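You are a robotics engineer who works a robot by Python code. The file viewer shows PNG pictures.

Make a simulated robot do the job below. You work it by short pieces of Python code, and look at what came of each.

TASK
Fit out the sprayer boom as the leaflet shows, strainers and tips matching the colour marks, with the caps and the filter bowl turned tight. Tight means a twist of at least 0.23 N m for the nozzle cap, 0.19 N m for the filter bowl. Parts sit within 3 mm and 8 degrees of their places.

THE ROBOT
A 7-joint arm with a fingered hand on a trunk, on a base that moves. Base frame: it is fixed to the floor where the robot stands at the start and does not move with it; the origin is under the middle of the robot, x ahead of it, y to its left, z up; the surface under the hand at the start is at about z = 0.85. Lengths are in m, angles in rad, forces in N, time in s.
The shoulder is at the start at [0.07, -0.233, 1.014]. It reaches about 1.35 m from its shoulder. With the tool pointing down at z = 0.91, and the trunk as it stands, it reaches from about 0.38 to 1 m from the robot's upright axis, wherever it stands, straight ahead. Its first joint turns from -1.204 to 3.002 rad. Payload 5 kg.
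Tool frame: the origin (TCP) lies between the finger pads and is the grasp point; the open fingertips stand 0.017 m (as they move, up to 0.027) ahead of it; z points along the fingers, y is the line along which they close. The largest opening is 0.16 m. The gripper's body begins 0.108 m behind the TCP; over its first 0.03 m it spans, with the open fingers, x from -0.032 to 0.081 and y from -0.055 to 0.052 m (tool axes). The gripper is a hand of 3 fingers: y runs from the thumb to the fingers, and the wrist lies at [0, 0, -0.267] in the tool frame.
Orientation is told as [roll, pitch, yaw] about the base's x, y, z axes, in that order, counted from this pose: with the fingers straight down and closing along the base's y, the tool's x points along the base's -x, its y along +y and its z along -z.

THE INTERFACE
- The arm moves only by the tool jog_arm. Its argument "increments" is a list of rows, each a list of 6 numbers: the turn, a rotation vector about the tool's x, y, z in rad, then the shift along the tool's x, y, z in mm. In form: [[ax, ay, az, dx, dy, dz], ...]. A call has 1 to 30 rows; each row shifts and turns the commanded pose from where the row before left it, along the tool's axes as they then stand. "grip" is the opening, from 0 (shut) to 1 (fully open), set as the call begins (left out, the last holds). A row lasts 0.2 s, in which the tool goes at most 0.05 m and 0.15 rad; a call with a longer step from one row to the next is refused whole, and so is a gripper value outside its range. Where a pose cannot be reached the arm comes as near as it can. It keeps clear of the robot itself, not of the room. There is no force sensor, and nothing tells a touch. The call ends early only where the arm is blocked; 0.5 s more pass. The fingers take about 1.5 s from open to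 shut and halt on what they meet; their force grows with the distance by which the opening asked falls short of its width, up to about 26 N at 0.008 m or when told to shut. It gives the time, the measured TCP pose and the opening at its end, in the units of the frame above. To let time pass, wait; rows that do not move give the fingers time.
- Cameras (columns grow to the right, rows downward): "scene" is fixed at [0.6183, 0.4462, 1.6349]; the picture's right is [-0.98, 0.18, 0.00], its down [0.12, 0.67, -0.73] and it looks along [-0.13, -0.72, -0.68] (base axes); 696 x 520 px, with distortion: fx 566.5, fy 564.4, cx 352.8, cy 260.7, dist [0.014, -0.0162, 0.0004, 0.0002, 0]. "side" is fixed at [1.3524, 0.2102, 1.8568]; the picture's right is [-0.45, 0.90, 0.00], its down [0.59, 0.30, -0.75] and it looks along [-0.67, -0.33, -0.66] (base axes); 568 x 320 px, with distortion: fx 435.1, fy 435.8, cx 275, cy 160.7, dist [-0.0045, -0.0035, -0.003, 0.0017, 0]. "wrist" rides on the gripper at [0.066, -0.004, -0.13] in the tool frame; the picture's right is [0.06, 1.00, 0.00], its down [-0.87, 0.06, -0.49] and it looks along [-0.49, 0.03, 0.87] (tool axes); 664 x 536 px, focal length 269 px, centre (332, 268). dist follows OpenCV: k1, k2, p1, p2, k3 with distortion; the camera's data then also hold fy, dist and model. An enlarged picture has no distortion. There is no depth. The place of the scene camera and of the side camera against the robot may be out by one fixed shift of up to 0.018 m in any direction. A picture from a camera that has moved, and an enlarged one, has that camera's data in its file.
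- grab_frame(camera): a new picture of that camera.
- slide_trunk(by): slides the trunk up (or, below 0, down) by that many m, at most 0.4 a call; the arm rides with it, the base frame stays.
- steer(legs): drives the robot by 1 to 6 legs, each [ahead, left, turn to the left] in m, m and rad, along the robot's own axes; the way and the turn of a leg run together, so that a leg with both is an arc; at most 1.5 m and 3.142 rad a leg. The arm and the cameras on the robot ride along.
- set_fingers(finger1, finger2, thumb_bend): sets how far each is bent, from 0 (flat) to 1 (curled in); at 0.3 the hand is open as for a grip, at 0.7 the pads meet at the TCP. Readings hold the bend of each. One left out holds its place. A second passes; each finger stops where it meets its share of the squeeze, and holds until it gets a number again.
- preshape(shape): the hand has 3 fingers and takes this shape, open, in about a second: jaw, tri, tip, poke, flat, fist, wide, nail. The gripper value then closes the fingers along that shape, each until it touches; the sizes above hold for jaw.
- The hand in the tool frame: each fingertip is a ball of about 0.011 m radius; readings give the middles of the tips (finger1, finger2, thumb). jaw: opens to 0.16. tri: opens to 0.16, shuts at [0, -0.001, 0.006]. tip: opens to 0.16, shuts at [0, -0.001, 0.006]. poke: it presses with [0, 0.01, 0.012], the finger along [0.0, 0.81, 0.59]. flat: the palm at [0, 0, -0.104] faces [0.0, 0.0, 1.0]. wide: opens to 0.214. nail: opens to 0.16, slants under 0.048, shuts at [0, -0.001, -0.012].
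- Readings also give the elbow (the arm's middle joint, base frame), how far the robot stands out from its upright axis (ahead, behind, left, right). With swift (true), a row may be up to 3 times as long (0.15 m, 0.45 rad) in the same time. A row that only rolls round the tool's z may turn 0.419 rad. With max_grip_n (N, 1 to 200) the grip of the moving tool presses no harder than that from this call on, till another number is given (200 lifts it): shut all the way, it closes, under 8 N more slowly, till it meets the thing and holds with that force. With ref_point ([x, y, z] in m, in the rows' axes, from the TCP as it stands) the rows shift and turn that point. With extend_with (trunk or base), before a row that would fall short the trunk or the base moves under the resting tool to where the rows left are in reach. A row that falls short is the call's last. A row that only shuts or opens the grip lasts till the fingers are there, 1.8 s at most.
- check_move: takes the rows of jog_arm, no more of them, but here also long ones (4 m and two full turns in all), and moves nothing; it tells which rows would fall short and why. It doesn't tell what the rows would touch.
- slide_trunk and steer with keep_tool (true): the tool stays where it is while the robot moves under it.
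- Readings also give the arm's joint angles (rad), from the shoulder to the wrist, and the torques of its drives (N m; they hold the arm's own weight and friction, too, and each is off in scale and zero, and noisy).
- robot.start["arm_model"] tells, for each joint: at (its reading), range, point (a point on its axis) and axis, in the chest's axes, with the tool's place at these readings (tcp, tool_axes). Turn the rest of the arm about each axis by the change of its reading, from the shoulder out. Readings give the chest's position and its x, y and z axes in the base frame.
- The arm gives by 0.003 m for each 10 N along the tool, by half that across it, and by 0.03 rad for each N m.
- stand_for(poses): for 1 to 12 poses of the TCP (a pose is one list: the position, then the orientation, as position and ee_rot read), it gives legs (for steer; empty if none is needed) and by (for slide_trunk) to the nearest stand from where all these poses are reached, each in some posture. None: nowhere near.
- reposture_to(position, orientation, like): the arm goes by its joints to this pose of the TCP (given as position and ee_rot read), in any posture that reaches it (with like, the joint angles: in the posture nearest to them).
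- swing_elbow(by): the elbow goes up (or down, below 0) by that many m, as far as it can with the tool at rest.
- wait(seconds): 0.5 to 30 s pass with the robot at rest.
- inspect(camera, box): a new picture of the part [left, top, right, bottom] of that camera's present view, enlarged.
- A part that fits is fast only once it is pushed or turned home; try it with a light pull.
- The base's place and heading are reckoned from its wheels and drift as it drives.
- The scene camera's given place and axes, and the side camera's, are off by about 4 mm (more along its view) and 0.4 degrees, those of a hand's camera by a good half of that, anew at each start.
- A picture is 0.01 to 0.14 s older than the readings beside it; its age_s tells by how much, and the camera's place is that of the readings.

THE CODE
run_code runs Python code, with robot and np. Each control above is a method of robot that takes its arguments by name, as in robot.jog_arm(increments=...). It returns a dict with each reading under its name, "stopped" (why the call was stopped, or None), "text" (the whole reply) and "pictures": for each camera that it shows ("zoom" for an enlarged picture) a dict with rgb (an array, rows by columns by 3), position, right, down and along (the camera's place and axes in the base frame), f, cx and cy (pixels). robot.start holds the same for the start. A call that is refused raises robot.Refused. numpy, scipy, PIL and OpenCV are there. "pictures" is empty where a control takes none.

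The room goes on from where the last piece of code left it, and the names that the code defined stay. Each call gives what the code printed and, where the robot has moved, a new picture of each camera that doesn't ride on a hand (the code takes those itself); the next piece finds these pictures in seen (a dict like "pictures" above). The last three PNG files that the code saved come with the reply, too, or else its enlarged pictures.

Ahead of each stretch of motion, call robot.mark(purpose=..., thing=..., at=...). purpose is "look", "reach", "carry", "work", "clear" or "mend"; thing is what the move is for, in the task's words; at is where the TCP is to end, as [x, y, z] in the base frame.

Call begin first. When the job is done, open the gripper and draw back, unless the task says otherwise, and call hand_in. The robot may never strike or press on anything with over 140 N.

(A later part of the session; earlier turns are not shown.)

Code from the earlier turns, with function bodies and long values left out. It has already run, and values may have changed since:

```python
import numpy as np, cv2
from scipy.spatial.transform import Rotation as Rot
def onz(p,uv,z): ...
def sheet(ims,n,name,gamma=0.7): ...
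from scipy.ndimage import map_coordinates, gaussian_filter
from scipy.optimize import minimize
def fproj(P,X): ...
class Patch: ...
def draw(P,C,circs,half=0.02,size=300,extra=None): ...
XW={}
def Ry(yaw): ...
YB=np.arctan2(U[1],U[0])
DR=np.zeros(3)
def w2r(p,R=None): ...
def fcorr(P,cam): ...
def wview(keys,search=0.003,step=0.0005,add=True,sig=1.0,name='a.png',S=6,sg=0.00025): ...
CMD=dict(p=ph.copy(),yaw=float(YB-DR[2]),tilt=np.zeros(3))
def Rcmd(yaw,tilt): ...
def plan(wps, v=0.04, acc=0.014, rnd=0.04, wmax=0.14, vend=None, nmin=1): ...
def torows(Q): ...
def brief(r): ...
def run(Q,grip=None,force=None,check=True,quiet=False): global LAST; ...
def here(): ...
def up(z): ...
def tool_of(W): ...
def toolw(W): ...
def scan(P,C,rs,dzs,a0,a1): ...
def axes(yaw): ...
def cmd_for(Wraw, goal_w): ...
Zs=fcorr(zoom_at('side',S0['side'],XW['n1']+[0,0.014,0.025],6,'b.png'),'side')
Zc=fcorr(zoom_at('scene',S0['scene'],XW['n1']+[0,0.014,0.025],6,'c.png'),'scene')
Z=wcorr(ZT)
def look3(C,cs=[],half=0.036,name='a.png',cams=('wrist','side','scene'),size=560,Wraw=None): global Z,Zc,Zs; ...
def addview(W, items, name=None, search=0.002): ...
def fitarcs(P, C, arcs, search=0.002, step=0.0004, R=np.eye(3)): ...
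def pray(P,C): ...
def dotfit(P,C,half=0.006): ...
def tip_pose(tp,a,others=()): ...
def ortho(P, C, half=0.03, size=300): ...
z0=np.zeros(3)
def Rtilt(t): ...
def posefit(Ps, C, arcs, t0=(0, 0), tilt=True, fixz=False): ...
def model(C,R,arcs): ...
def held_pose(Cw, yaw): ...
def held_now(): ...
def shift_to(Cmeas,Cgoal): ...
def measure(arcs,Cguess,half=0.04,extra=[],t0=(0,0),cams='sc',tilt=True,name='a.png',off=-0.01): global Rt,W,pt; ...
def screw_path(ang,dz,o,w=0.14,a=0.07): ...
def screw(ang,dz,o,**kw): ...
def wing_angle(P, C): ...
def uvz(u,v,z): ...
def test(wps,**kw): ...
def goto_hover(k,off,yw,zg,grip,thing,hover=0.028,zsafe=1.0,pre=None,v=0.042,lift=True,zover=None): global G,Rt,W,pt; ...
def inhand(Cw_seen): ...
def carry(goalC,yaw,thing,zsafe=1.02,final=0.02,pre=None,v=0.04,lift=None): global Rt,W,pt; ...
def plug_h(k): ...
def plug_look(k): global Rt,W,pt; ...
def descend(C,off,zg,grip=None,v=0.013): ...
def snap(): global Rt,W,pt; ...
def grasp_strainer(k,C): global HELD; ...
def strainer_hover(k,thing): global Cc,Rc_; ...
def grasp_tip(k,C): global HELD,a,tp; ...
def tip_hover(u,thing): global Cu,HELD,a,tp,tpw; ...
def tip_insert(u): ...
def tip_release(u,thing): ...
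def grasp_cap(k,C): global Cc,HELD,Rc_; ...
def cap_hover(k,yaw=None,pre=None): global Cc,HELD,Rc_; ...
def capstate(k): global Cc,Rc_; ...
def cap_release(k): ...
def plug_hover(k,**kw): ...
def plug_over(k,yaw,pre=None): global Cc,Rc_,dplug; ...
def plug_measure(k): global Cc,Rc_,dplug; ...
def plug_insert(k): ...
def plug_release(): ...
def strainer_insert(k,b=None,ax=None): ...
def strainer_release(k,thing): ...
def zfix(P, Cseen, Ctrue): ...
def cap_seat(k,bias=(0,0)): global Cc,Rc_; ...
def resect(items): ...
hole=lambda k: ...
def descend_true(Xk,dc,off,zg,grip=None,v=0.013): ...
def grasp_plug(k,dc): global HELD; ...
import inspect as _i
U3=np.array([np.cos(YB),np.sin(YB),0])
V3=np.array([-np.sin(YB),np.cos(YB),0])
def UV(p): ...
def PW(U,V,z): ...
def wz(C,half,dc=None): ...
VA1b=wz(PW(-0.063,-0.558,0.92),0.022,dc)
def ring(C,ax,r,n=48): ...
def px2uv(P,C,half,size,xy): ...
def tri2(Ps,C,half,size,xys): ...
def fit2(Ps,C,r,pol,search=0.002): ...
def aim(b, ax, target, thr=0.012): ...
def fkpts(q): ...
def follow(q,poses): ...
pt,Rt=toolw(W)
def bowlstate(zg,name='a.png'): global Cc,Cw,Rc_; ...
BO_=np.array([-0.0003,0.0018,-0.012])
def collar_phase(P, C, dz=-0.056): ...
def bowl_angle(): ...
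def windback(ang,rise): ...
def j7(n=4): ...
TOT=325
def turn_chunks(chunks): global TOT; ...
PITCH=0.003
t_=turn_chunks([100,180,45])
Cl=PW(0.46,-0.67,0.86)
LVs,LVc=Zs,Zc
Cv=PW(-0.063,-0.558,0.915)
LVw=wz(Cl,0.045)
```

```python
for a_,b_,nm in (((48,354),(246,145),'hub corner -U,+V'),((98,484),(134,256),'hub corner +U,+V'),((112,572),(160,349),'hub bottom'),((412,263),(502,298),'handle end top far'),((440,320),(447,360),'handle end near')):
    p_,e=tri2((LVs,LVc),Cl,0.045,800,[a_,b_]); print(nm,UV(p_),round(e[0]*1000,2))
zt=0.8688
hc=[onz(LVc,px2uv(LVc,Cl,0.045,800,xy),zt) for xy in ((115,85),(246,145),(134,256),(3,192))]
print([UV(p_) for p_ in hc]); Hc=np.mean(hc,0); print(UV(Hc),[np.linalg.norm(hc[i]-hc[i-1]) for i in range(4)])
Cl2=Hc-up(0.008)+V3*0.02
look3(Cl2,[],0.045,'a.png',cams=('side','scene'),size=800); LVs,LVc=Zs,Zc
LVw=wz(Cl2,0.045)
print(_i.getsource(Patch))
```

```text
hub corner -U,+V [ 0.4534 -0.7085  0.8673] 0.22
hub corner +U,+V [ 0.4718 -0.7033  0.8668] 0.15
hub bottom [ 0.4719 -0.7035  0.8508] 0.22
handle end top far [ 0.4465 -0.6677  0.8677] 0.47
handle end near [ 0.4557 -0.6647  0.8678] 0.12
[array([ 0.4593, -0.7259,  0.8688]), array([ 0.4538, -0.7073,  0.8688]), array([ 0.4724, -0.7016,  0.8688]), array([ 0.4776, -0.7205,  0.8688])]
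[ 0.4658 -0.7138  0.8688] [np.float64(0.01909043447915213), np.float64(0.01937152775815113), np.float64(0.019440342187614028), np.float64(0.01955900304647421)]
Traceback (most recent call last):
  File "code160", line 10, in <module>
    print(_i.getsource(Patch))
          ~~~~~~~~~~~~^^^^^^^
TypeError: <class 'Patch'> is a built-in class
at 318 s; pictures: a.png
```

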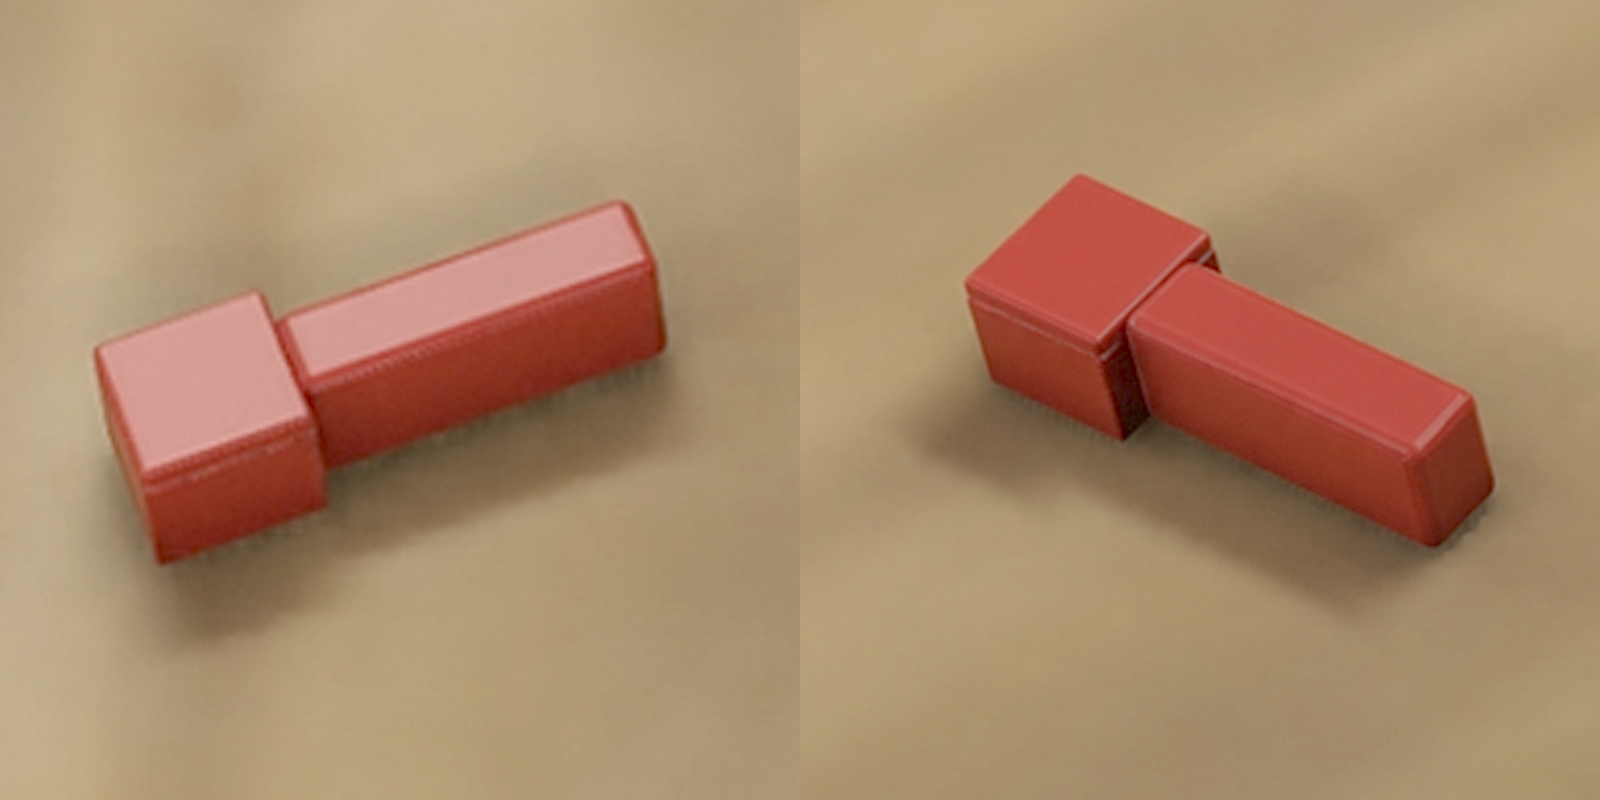

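```python
from scipy.spatial import ConvexHull
def boxpts(x0,x1,y0,y1,z0_,z1,r=0.0):
    P_=[]
    for sx,xx in ((1,x0),(-1,x1)):
        for sy,yy in ((1,y0),(-1,y1)):
            for sz,zz in ((1,z0_),(-1,z1)):
                if r: 
                    k=r*(1-1/np.sqrt(2))
                    P_+=[[xx+sx*r,yy+sy*r,zz],[xx+sx*r,yy,zz+sz*r],[xx,yy+sy*r,zz+sz*r],[xx+sx*k,yy+sy*k,zz+sz*r],[xx+sx*k,yy+sy*r,zz+sz*k],[xx+sx*r,yy+sy*k,zz+sz*k]]
                else: P_.append([xx,yy,zz])
    return np.array(P_)
LD=dict(a=0.010,h=0.017,w=0.006,L=0.050,h2=0.017)
def lever_parts(d=None):
    d=d or LD
    hub=np.vstack([boxpts(-d['a'],d['a'],-d['a'],d['a'],0,d['h']-0.003),boxpts(-d['a'],d['a'],-d['a'],d['a'],d['h']-0.003,d['h'],0.0007)])
    return [hub,boxpts(d['a']-0.002,d['L'],-d['w'],d['w'],0,d['h2'],0.0014)]
def sil(P,parts,C,R,step=3.0):
    # outline samples (uv, outward normal) of a union of convex parts
    H=[]
    for pts in parts:
        uv=fproj(P,C+pts@R.T); h=ConvexHull(uv); H.append((uv[h.vertices],h.equations))
    o_uv,o_n=[],[]
    for i,(vv,eq) in enumerate(H):
        seg=np.roll(vv,-1,0)-vv; l=np.linalg.norm(seg,axis=1); s=np.r_[0,np.cumsum(l)]; n=240
        t=(np.arange(n)+0.5)*s[-1]/n; k=np.clip(np.searchsorted(s,t)-1,0,len(l)-1); uv=vv[k]+seg[k]*((t-s[k])/l[k])[:,None]; nn=np.c_[seg[k,1],-seg[k,0]]/l[k][:,None]
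        keep=np.ones(n,bool)
        for j,(v2,e2) in enumerate(H):
            if j!=i: keep&=((uv+nn*2)@e2[:,:2].T+e2[:,2]).max(1)>0
        o_uv.append(uv[keep]); o_n.append(nn[keep]*s[-1]/n)
    return np.vstack(o_uv),np.vstack(o_n)
def redness(P,sig):
    im=np.asarray(P['rgb']).astype(float); r=(im[...,0]-im[...,1])/(im[...,0]+im[...,1]+12); gb=(im[...,1]-im[...,2])/(im[...,1]+im[...,2]+12)
    return cv2.GaussianBlur(np.clip((r-0.9*np.maximum(gb,0)*0.6-0.04)/0.16,0,1),(0,0),sig)
def silscore(P,F,parts,C,R,dpx):
    uv,nn=sil(P,parts,C,R); w_=np.linalg.norm(nn,axis=1); n1=nn/w_[:,None]
    g=lambda q:map_coordinates(F,q.T[::-1],order=1,mode='nearest')
    ppm=P['f']/np.dot(C-P['position'],P['along'])/1000
    return ((g(uv-n1*dpx)-g(uv+n1*dpx))*w_).sum()/ppm
def silfit(Ps,parts,C,R,feat=redness,free=(1,1,1,1,1,1),sigs=(0.8,0.25),dims=None):
    free=np.array(free,bool); x=np.zeros(6+(len(dims[1]) if dims else 0)); idx=np.r_[np.nonzero(free)[0],np.arange(6,len(x))].astype(int)
    for sg in sigs:
        pp=[P['f']/np.dot(C-P['position'],P['along'])/1000 for P in Ps]; Fs=[feat(P,sg*k) for P,k in zip(Ps,pp)]
        def un(v):
            y=x.copy(); y[idx]=v; pa=parts
            if dims: pa=dims[0]({k:dims[1][k]+y[6+i]/1000 for i,k in enumerate(dims[1])})
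            return y,C+y[:3]/1000,Rot.from_rotvec(y[3:6]/30).as_matrix()@R,pa
        def f(v):
            y,c_,R_,pa=un(v); return -sum(silscore(P,F,pa,c_,R_,sg*k) for P,F,k in zip(Ps,Fs,pp))
        v=x[idx]; o=minimize(f,v,method='Nelder-Mead',options=dict(initial_simplex=np.vstack([v,v+sg*np.eye(len(v))]),xatol=.01,fatol=1e-3,maxfev=1500,adaptive=True)); x,c_,R_,pa=un(o.x)
    return (c_,R_,{k:round(dims[1][k]+x[6+i]/1000,5) for i,k in enumerate(dims[1])}) if dims else (c_,R_)
def drawsil(P,Cv_,parts,C,R,half,size,extra=[]):
    im=draw(P,Cv_,extra,half,size); uv0=fproj(P,Cv_)[0]; d=np.dot(Cv_-P['position'],P['along']); s=size/2/(half*P['f']/d)
    for p_ in ((sil(P,parts,C,R)[0]-uv0)*s+size/2)[::3]: cv2.circle(im,(int(p_[0]*16),int(p_[1]*16)),14,(0,255,255),-1,cv2.LINE_AA,4)
    return im
Rz=lambda t:Rot.from_euler('z',t).as_matrix()
yl=YB+np.radians(106); CL=np.r_[PW(0.4658,-0.7130,0)[:2],0.8508]
CL,RL,dd=silfit([LVs,LVc],None,CL,Rz(yl),free=(1,1,1,0,0,1),dims=(lever_parts,LD)); print(UV(CL),np.degrees(np.arctan2(RL[1,0],RL[0,0])-YB),dd)
sheet([drawsil(P,Cl2,lever_parts(dd),CL,RL,0.042,640) for P in (LVw,LVs,LVc)],3,'a.png',0.7)
```

```text
[ 0.4654 -0.7151  0.8508] 106.06611992353638 {'a': np.float64(0.00996), 'h': np.float64(0.01747), 'w': np.float64(0.00598), 'L': np.float64(0.05181), 'h2': np.float64(0.01729)}
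at 318 s; pictures: a.png
```

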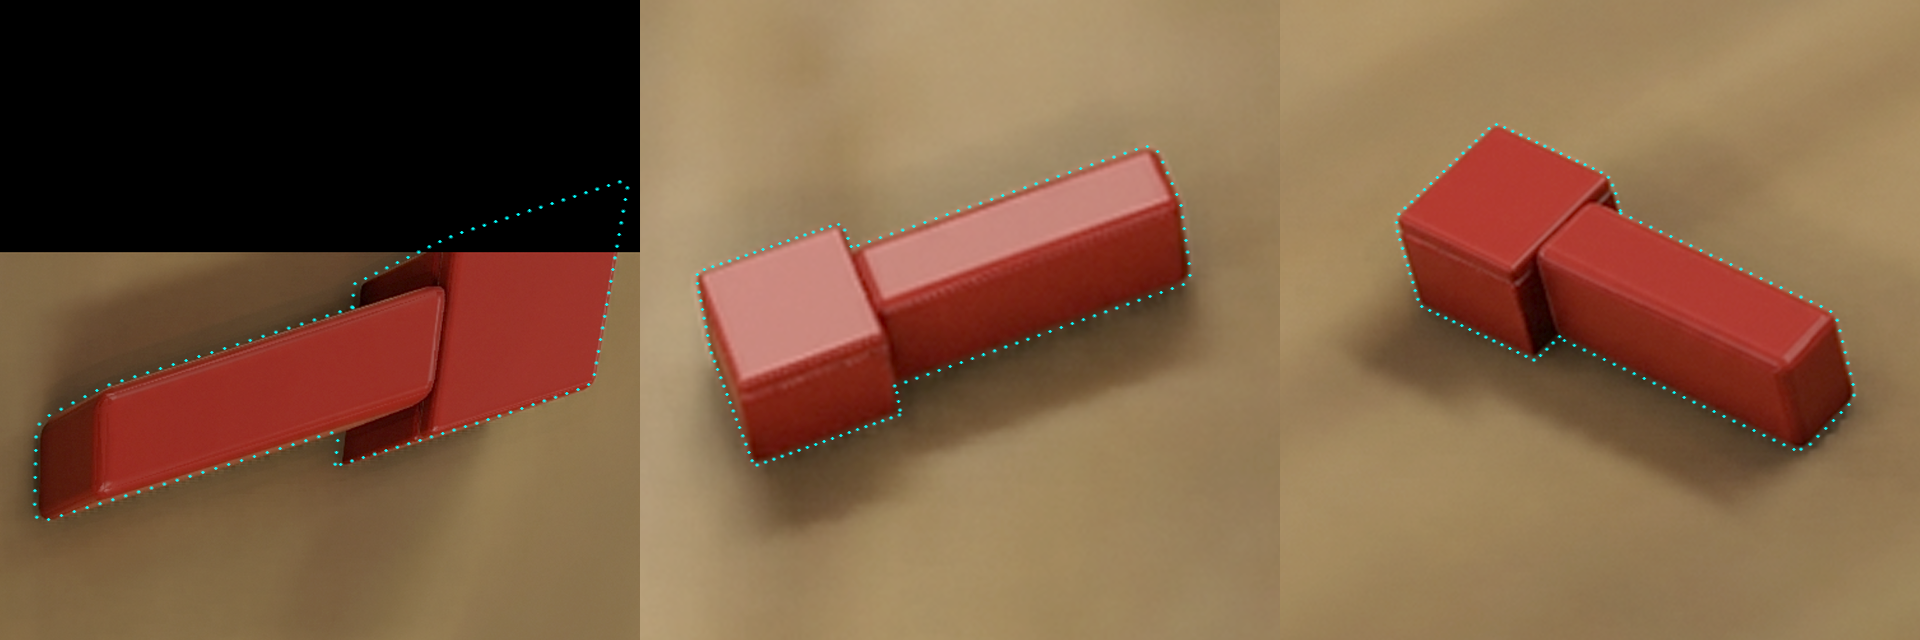

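```python
LD={k:float(v) for k,v in dd.items()}
robot.mark(purpose='work',thing='filter bowl',at=list(map(float,CMD['p'])))
windback(np.radians(220),0.0003)
run(here(),grip=0,force=15,quiet=True)
bowlstate(0.0594); bowl_angle()
t_=turn_chunks([120]); print(t_)
bowlstate(0.0585); bowl_angle()
```

```text
t 321.8 stop None err [-1.1 -1.4  2.7] rot [0.001, -0.003, 1.272] w 0.0635 bend [0.54, 0.54, 0.54] 
   tips [[0.0149, 0.0424, 0.0069], [-0.0145, 0.0416, 0.0062], [0.0002, -0.0435, 0.0045]] 
   q [1.223, 1.374, -1.58, 1.906, -1.258, -0.18, -0.969] tq [31.42, 21.89, 12.93, 3.82, 0.05, -0.07, 0.21] trunk [-0.907, 0.033]
    ["joints allow a turn about the tool's z of: [4.014, -1.92]"]
top [ 0.   0.  59.4] gap to shoulder 1.4 in tool [ -1.2   1.4 -12.1] hand 72.6
collar phase [(24.0, np.float64(1.26)), (23.0, np.float64(1.19)), (25.0, np.float64(1.09))] minus hand [np.float64(11.4), np.float64(10.4), np.float64(12.4)]
1095 j7 0.95 q7 1.117 w 0.0378 [-3.8  0.7  1.1]
True
top [ 0.2  0.2 58.7] gap to shoulder 0.7 in tool [ -4.2   1.7 -11.2] hand -46.7
collar phase [(7.5, np.float64(1.32)), (8.0, np.float64(1.19)), (7.5, np.float64(1.12))] minus hand [np.float64(24.2), np.float64(24.7), np.float64(24.2)]
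at 326 s; pictures: scene, side, a.png
```

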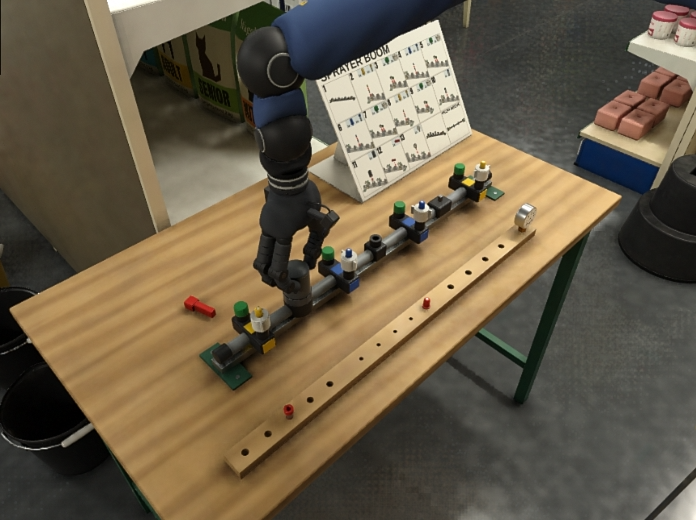

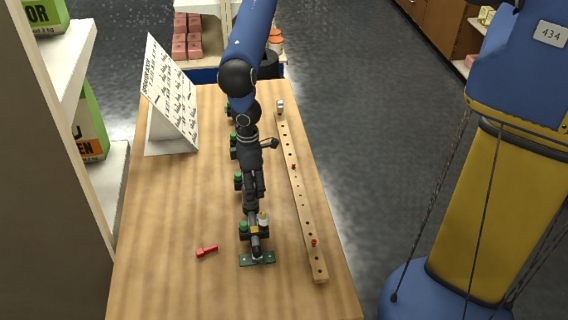

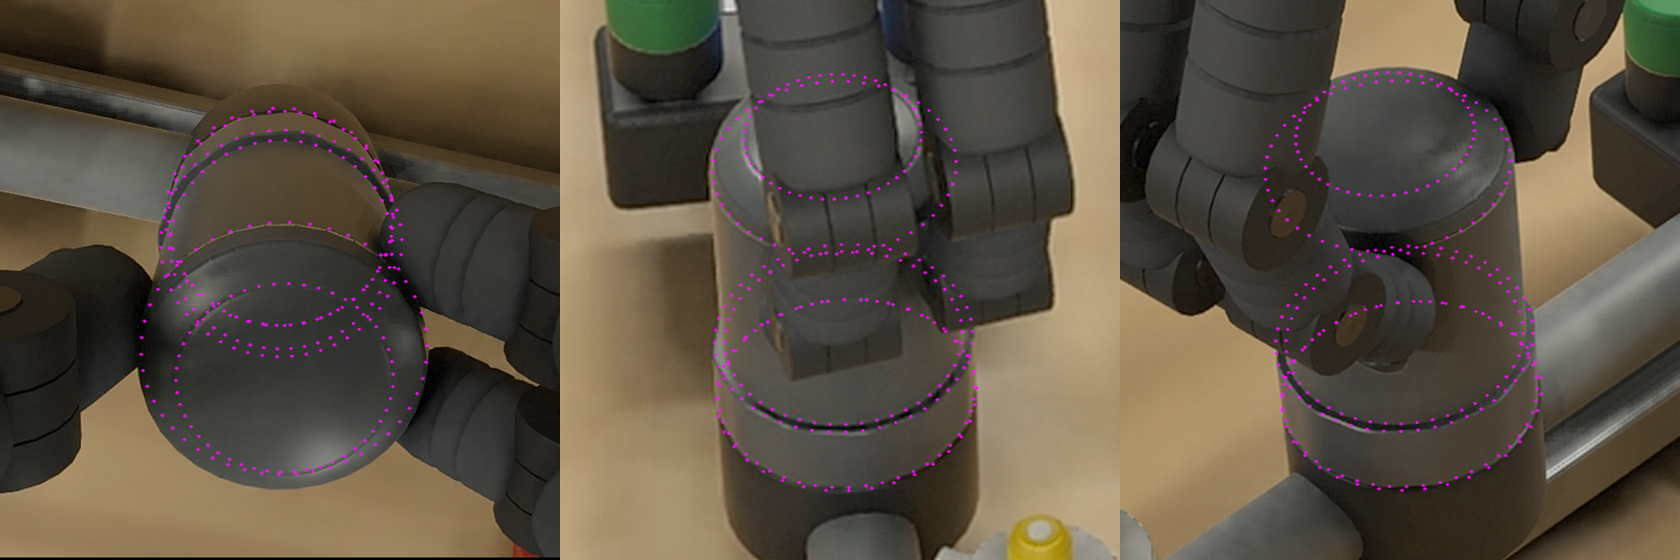

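```python
robot.mark(purpose='clear',thing='filter bowl',at=list(map(float,CMD['p']+up(0.05))))
run(here(),grip=0.40)
bowlstate(0.0585); bowl_angle()
```

```text
t 327.2 stop None err [-1.3 -1.5  1.6] rot [-0.004, 0.003, -0.829] w 0.0642 bend [0.53, 0.54, 0.54] 
   tips [[0.0146, 0.0446, 0.0061], [-0.0154, 0.0417, 0.0069], [0.0001, -0.0438, 0.0059]] 
   q [1.164, 1.372, -1.515, 1.906, -1.274, -0.19, 1.129] tq [29.02, 25.26, 13.03, 2.84, 0.01, 0.17, 0.1] trunk [-0.907, 0.033]
    ["joints allow a turn about the tool's z of: [1.92, -4.014]"]
top [ 0.1  0.1 58.6] gap to shoulder 0.6 in tool [ -0.8   2.3 -11. ] hand -47.4
collar phase [(7.5, np.float64(1.33)), (9.5, np.float64(1.16)), (7.0, np.float64(1.11))] minus hand [np.float64(24.9), np.float64(26.9), np.float64(24.4)]
at 327 s; pictures: scene, side, a.png
```

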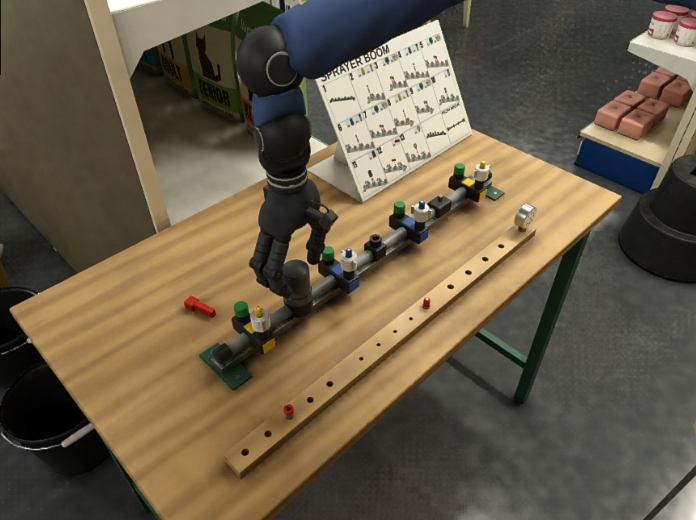

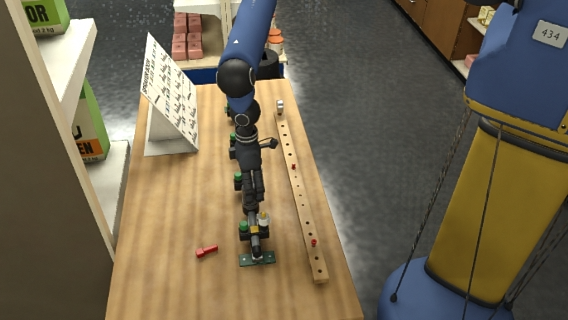

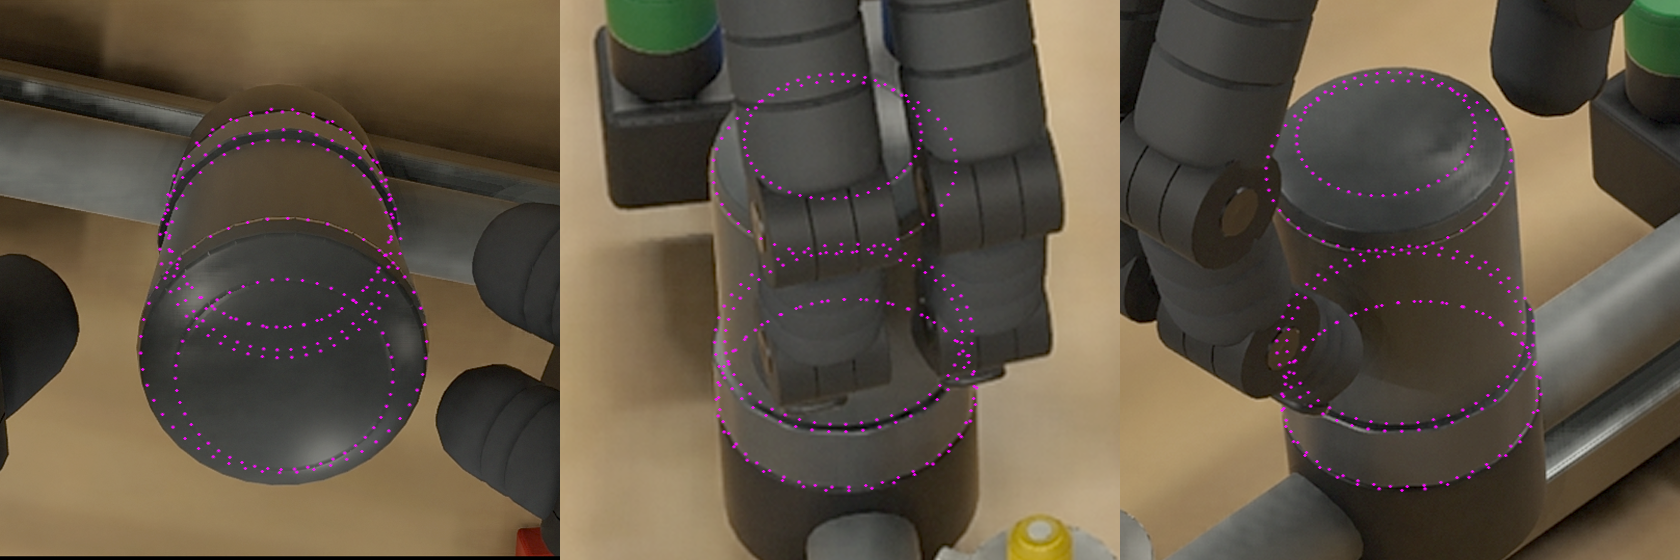

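```python
LVOFF=np.array([0,0.0007,0]); yl=np.arctan2(RL[1,0],RL[0,0]); yw=yl-np.pi; yr=yw-DR[2]; print(CMD['yaw'],yr)
G=CL-Ry(yw)@LVOFF; G[2]=0.8695; c=w2r(G); p0=CMD['p'].copy(); y0=CMD['yaw']
robot.mark(purpose='reach',thing='red lever',at=list(map(float,c)))
Q=plan([(np.r_[p0[:2],1.018],y0,z0),(np.r_[c[:2],0.985],yr,z0),(c+up(0.026),yr,z0)],v=0.04,acc=0.012,vend=0.008,rnd=[0.02,0.05]); print(len(Q))
run(Q)
def lever_look(Cg,Rg,name='a.png',cams='sc',free=(1,1,1,1,1,1),half=0.042,extra=[],off=None):
    global CLw,RLw
    snap(); Cv_=Cg+Rg@np.array([0.016,0,0.006]) if off is None else Cg+off; look3(Cv_,[],half,name); pa=lever_parts()
    C_,R_=silfit([{'s':Zs,'c':Zc}[k] for k in cams],pa,Cg,Rg,free=free,sigs=(1.2,0.5,0.25))
    CLw,RLw=silfit([Z],pa,C_,R_,free=(1,1,0,0,0,1),sigs=(1.2,0.5,0.25))
    sheet([drawsil(P,Cv_,pa,c_,r_,half,620,extra) for P,c_,r_ in ((Z,CLw,RLw),(Zs,C_,R_),(Zc,C_,R_))],3,name,0.65)
    hd=lambda R:round(float(np.degrees(np.arctan2(R[1,0],R[0,0])-YB))%360,2)
    print('fixed',UV(C_),'heading',hd(R_),'up',np.round([R_[:,2]@U3,R_[:,2]@V3],3),'| wrist',np.round((CLw-C_)*1000,1),hd(RLw),'in tool',np.round(Rt.T@(CLw-pt)*1000,1),'hand',hd(Rt))
    return C_,R_
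C_,R_=lever_look(CL,RL,free=(1,1,0,0,0,1))
```

```text
-0.8263677480333 -0.6844610254067083
12
t 330.1 stop None err [-1.2 -0.3  1. ] rot [-0.001, 0.001, -0.683] w 0.0638 bend [0.54, 0.54, 0.54] 
   tips [[0.0148, 0.0427, 0.0056], [-0.0154, 0.0417, 0.0069], [0.0001, -0.0438, 0.0059]] 
   q [1.278, 1.035, -1.648, 1.351, -1.216, -0.082, 0.791] tq [50.32, 17.99, 12.97, 1.19, 0.27, -0.08, 0.15] trunk [-0.899, 0.041]
    ["joints allow a turn about the tool's z of: [2.269, -4.014]"]
fixed [ 0.4653 -0.7152  0.8508] heading 106.03 up [0. 0.] | wrist [ 0.3 -1.1  0. ] 106.03 in tool [-0.5  1.1 45.8] hand 106.12
at 330 s; pictures: scene, side, a.png
```

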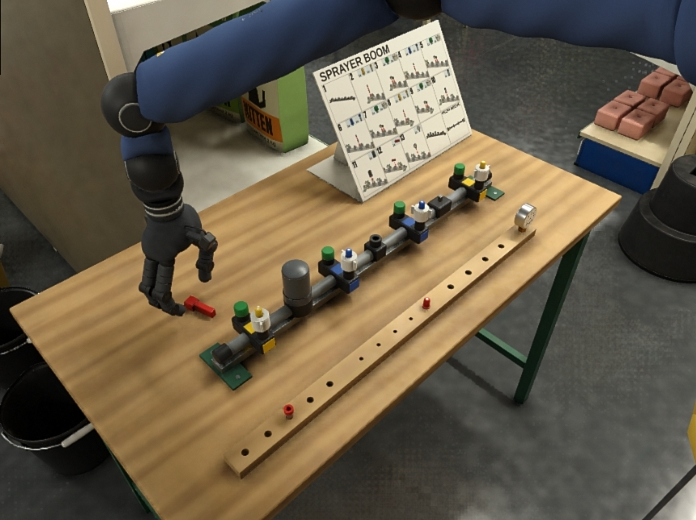

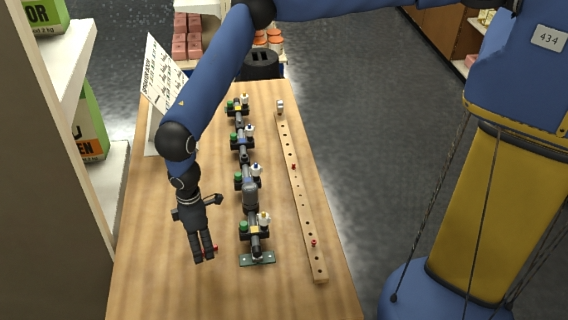

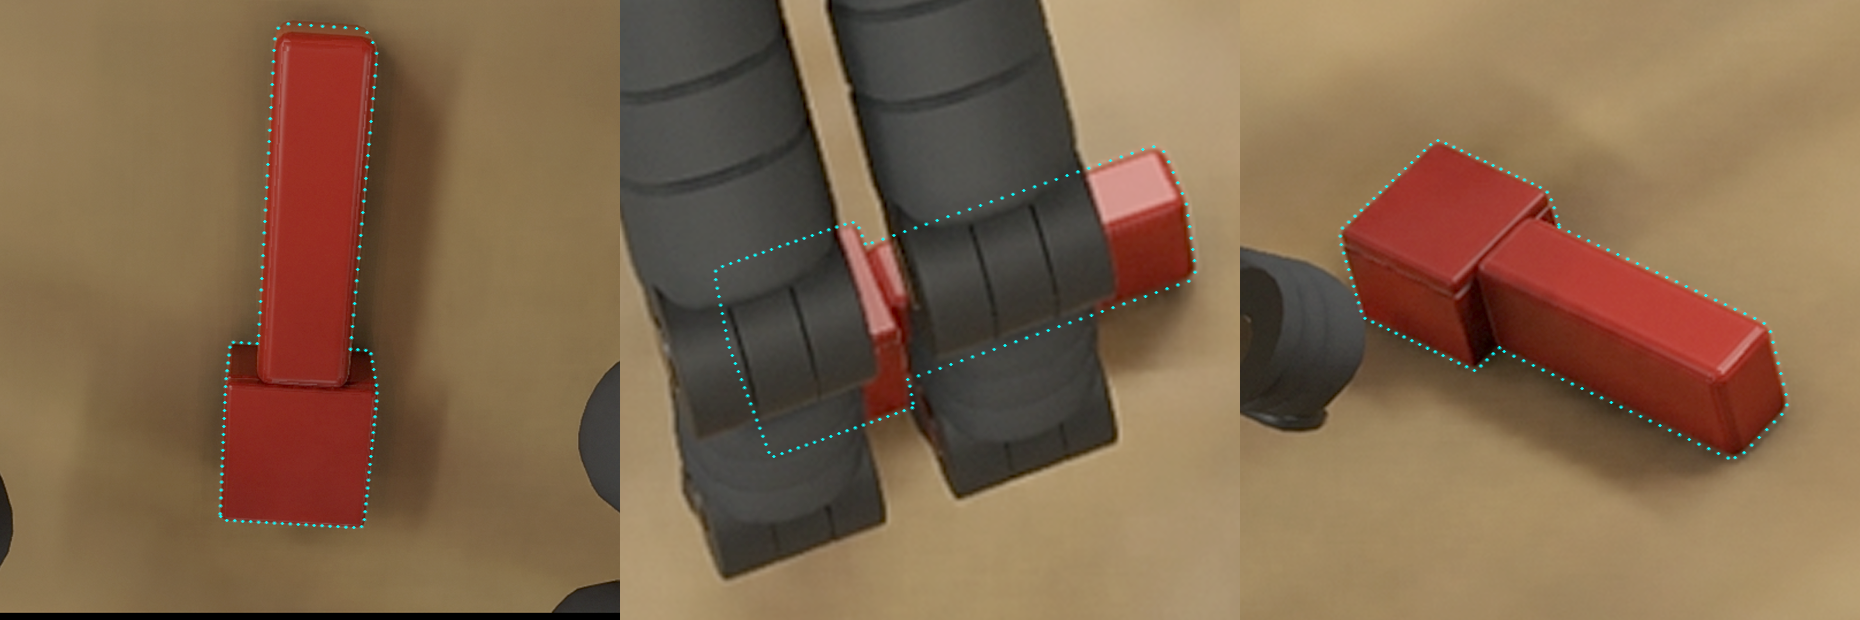

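```python
CLh=CLw.copy(); pth=pt.copy()
look3(Cv,[],0.025,'a.png',cams=('side','scene'),size=800); VAs,VAc=Zs,Zc
s0=PW(-0.063,-0.558,0.919)
def sq(C,h,yaw=YB,n=10,hy=None):
    hy=hy or h; c_=np.array([[h,hy],[-h,hy],[-h,-hy],[h,-hy],[h,hy]]); t=np.linspace(0,1,n,endpoint=False)[:,None]
    p_=np.vstack([c_[i]+(c_[i+1]-c_[i])*t for i in range(4)]); return (C+np.c_[p_,np.zeros(len(p_))]@Rz(yaw).T,)
print(UV(XW['n3']),UV(XW['n4']),UV(XW['p3']),UV(XW['p4']),UV(XW['gs']),UV(XW['fh']))
s0=(XW['n3']+XW['n4']+XW['p3']+XW['p4'])/4; s0[2]=0.919; print(UV(s0))
sheet([draw(P,Cv,[sq(s0,.004),sq(s0-up(.014),.004),sq(s0-up(.014),.021,hy=.017)],0.025,620) for P in (VA1b,VAs,VAc)],3,'a.png',0.6)
```

```text
[ 0.0371 -0.5299  0.9411] [-0.163  -0.5298  0.9411] [ 0.0371 -0.586   0.917 ] [-0.163  -0.5859  0.917 ] [ 0.1372 -0.558   0.9191] [ 0.3372 -0.5581  0.917 ]
[-0.063  -0.5579  0.919 ]
at 330 s; pictures: a.png
```

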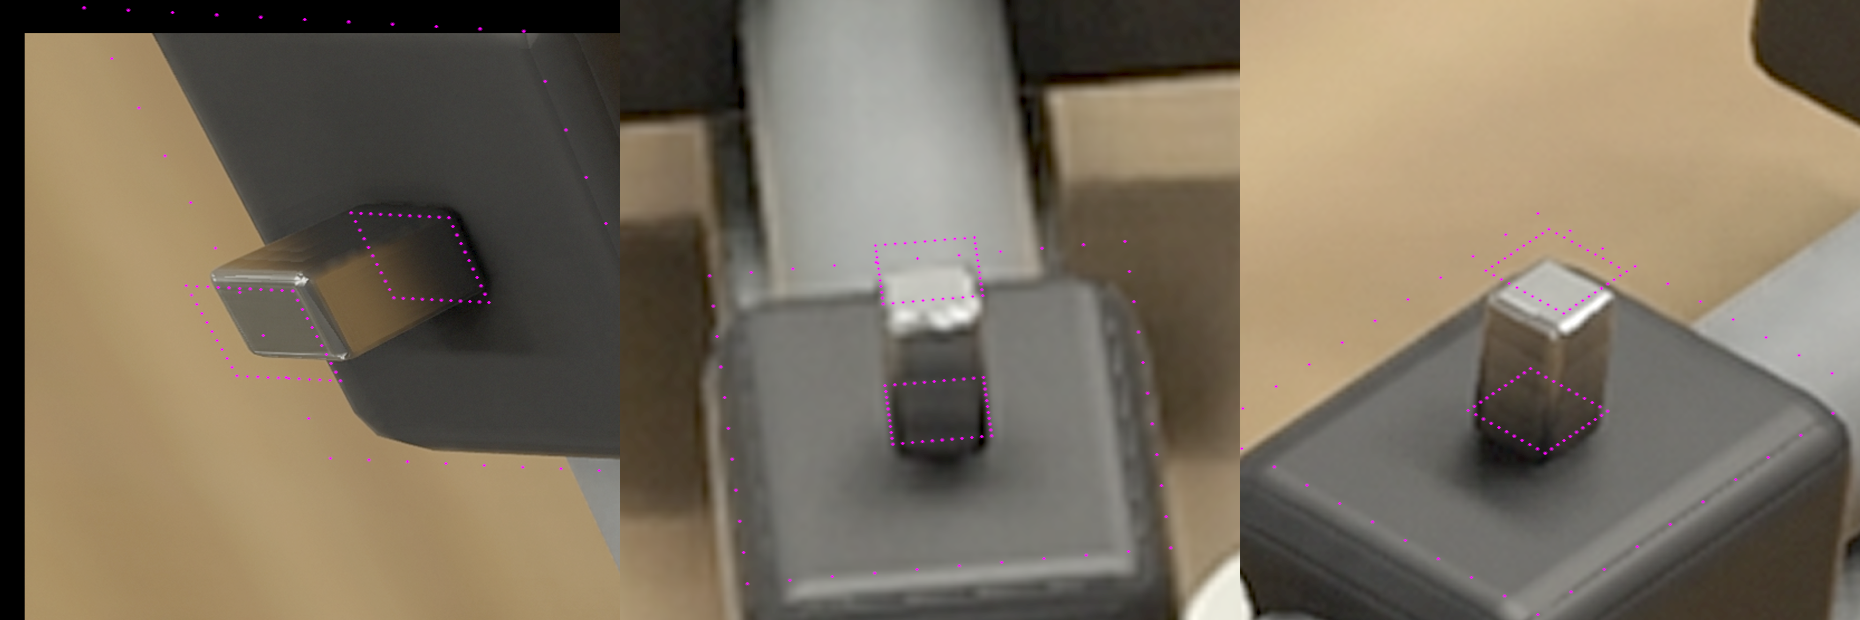

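```python
s0[2]=0.917; XW['vs']=s0.copy()
sheet([draw(P,Cv,[sq(s0,.003),sq(s0-up(.001),.004),sq(s0-up(.013),.004),sq(s0-up(.014),.017,hy=.014)],0.025,620) for P in (VA1b,VAs,VAc)],3,'b.png',0.6)
pt=pth; Cd=CLh-Ry(CMD['yaw'])@np.array([0.0003,0,0])
descend(Cd,LVOFF,0.8693,grip=0.22)
C_,R_=lever_look(CL,RL,free=(1,1,0,0,0,1))
```

```text
corr [ 0.85 -0.24] zerr 1.0
t 331.3 stop None err [-0.5 -1.3  1.7] rot [-0.001, -0.001, -0.683] w 0.0344 bend [0.61, 0.62, 0.61] 
   tips [[0.0152, 0.0283, 0.0068], [-0.0152, 0.0276, 0.0063], [0.001, -0.0287, 0.0054]] 
   q [1.257, 1.014, -1.672, 1.316, -1.173, -0.077, 0.778] tq [48.96, 19.37, 12.93, 1.37, 0.21, -0.02, 0.12] trunk [-0.899, 0.041]
    ["joints allow a turn about the tool's z of: [2.269, -4.014]"]
fixed [ 0.4652 -0.7153  0.8508] heading 105.83 up [0. 0.] | wrist [-0.9  0.   0. ] 105.97 in tool [ 1.3  0.5 18.4] hand 106.12
at 331 s; pictures: scene, side, b.png, a.png
```

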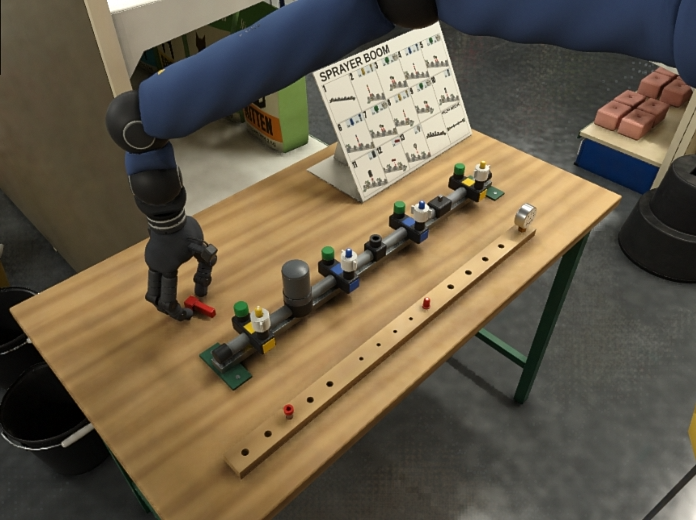

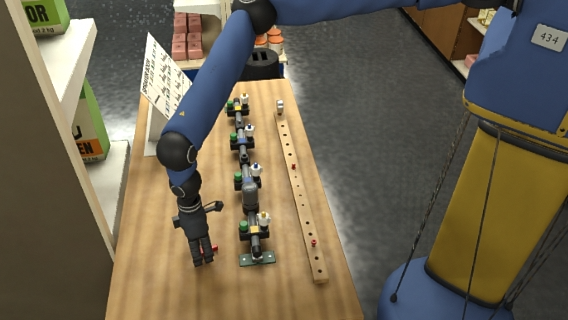

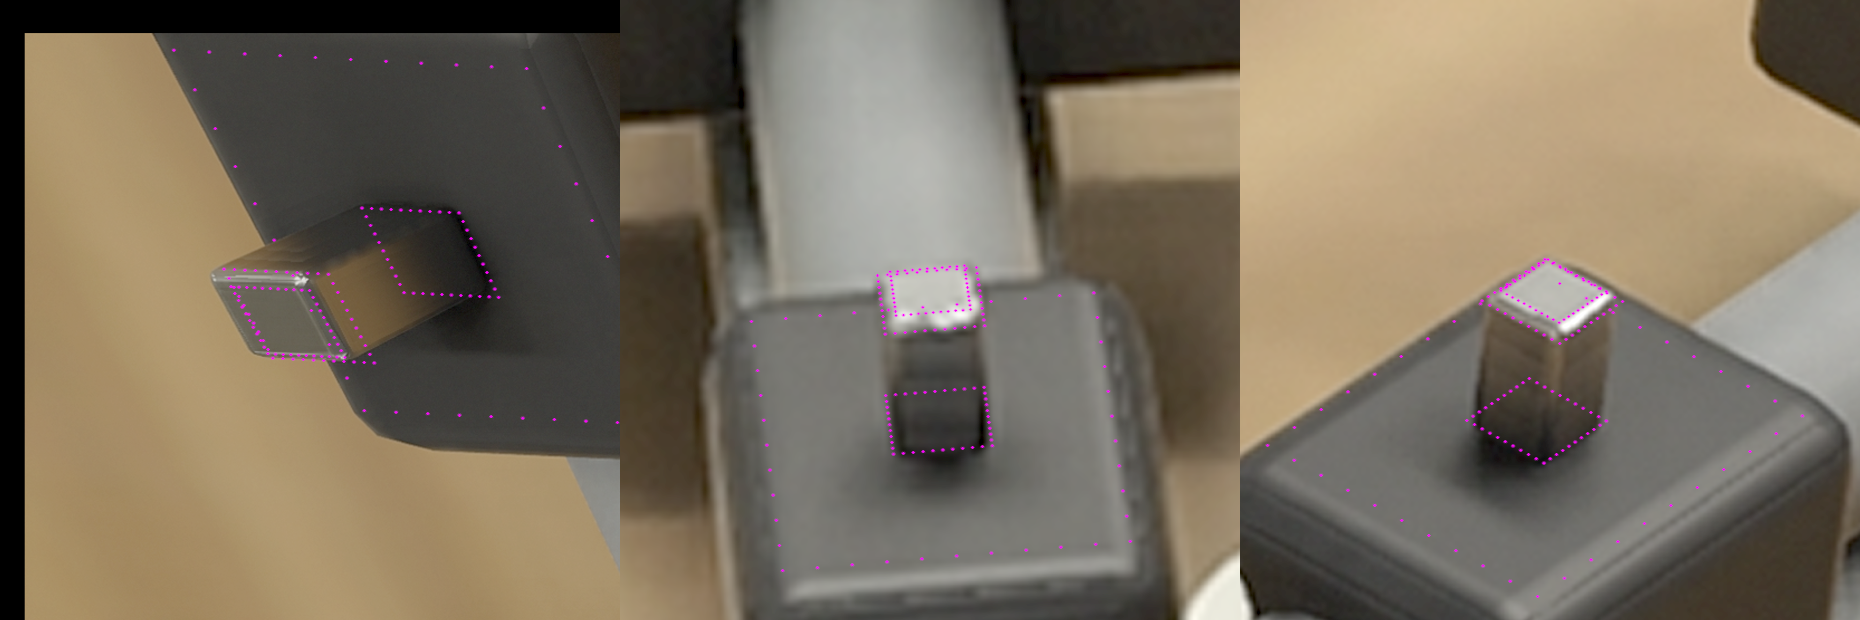

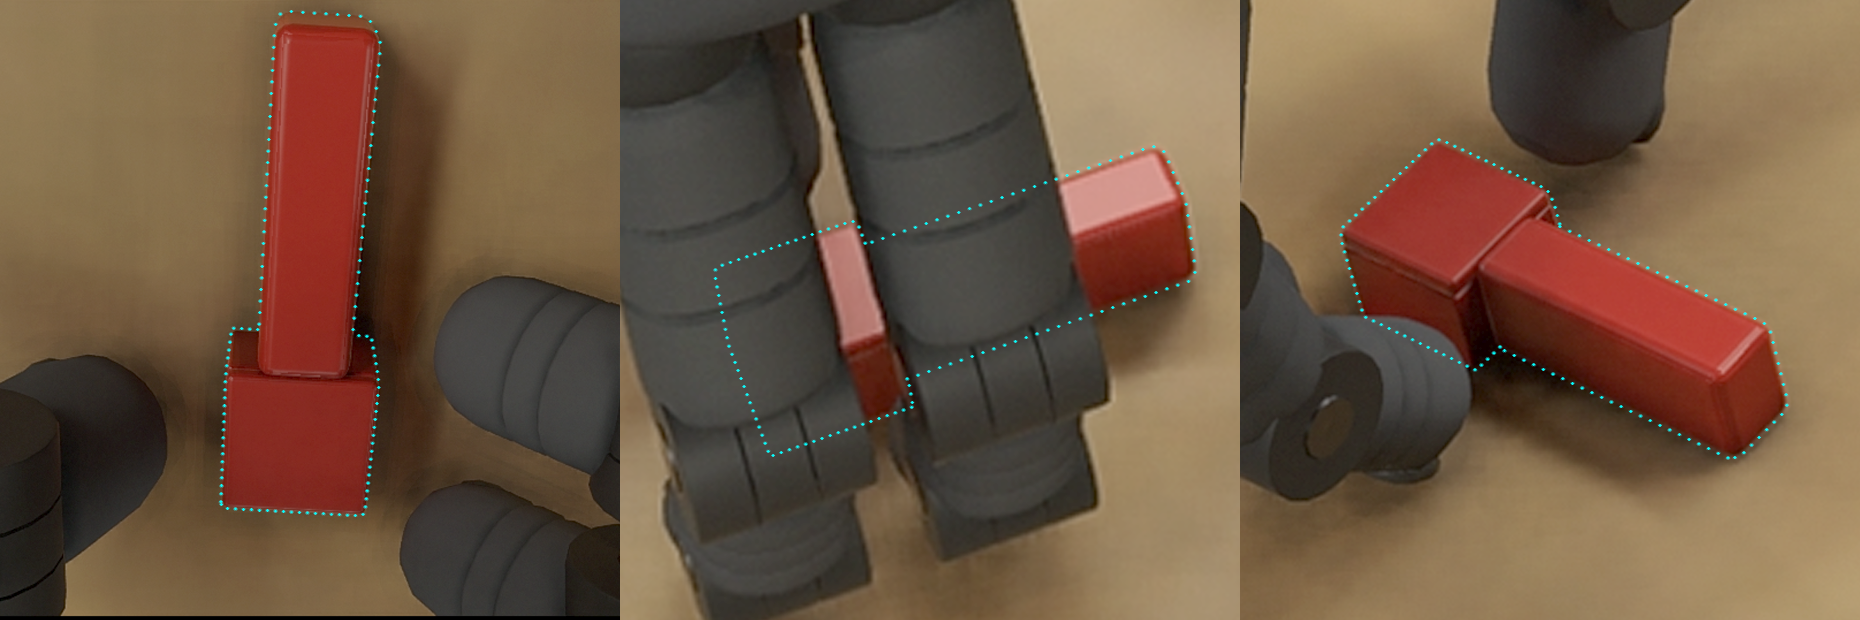

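```python
LW=dict(a=0.00975,h=0.0171,w=0.00575,L=0.0515,h2=0.0170)
c_,r_=silfit([Z],lever_parts(LW),CLw,RLw,free=(1,1,1,0,0,1),sigs=(0.5,0.2)); print(np.round(Rt.T@(c_-pt)*1000,2))
c_,r_,d_=silfit([Z],None,c_,r_,free=(1,1,0,0,0,1),sigs=(0.3,0.15),dims=(lever_parts,LW)); print(np.round(Rt.T@(c_-pt)*1000,2),d_)
sheet([drawsil(Z,Cl2,lever_parts(d_),c_,r_,0.04,900)],1,'a.png',0.6)
```

```text
[ 1.83  0.22 16.81]
[ 1.57  0.53 16.81] {'a': np.float64(0.0101), 'h': np.float64(0.01601), 'w': np.float64(0.00599), 'L': np.float64(0.05168), 'h2': np.float64(0.01806)}
at 331 s; pictures: a.png
```

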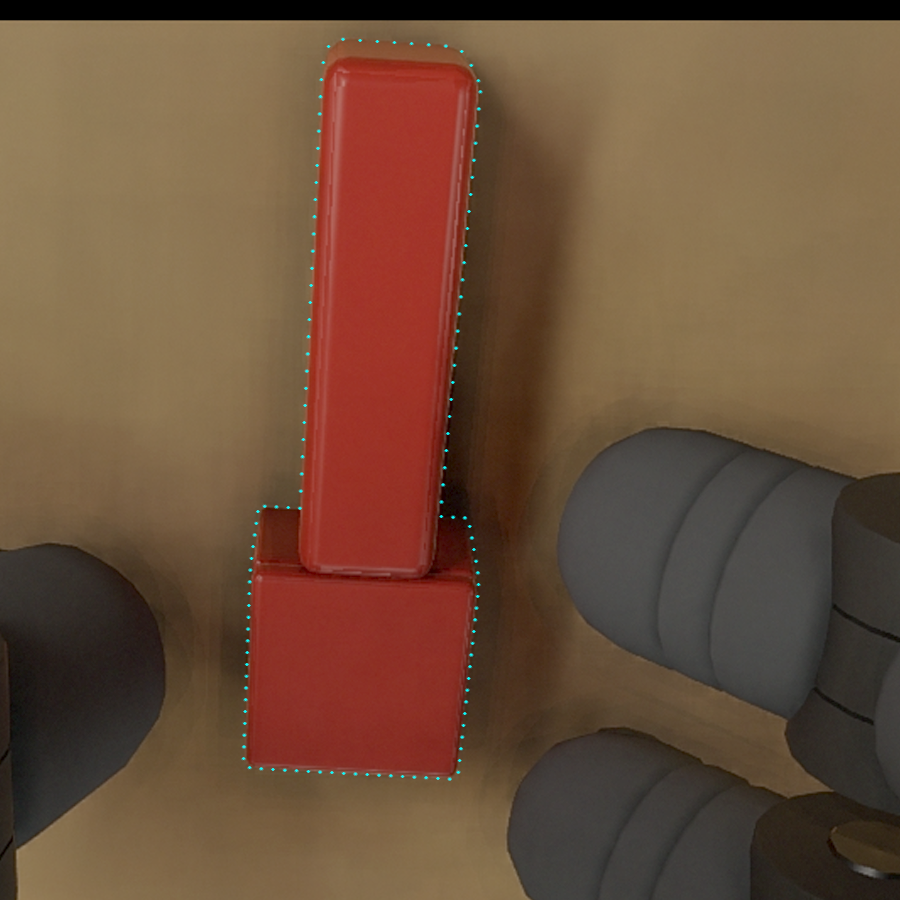

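```python
LD=dict(a=0.0100,h=0.0172,w=0.006,L=0.0519,h2=0.0172)
q=here(); q[:3]+=Ry(CMD['yaw'])@np.array([0.0011,0,0.0003])
run([q,q,q,q],grip=0,force=12)
C_,R_=lever_look(CL,RL)
```

```text
t 332.6 stop None err [-1.2 -2.   0. ] rot [-0.001, -0.001, -0.683] w 0.0145 bend [0.67, 0.66, 0.66] 
   tips [[0.0144, 0.017, 0.0071], [-0.0152, 0.0179, 0.0063], [0.0, -0.0203, 0.0052]] 
   q [1.255, 1.014, -1.672, 1.319, -1.171, -0.079, 0.78] tq [50.55, 19.85, 12.63, 1.51, 0.09, -0.08, 0.23] trunk [-0.899, 0.041]
    ["joints allow a turn about the tool's z of: [2.269, -4.014]"]
fixed [ 0.464  -0.7157  0.851 ] heading 106.55 up [-0.007 -0.011] | wrist [0.4 0.9 0. ] 107.19 in tool [-0.4 -0.6 18. ] hand 106.08
at 333 s; pictures: scene, side, a.png
```

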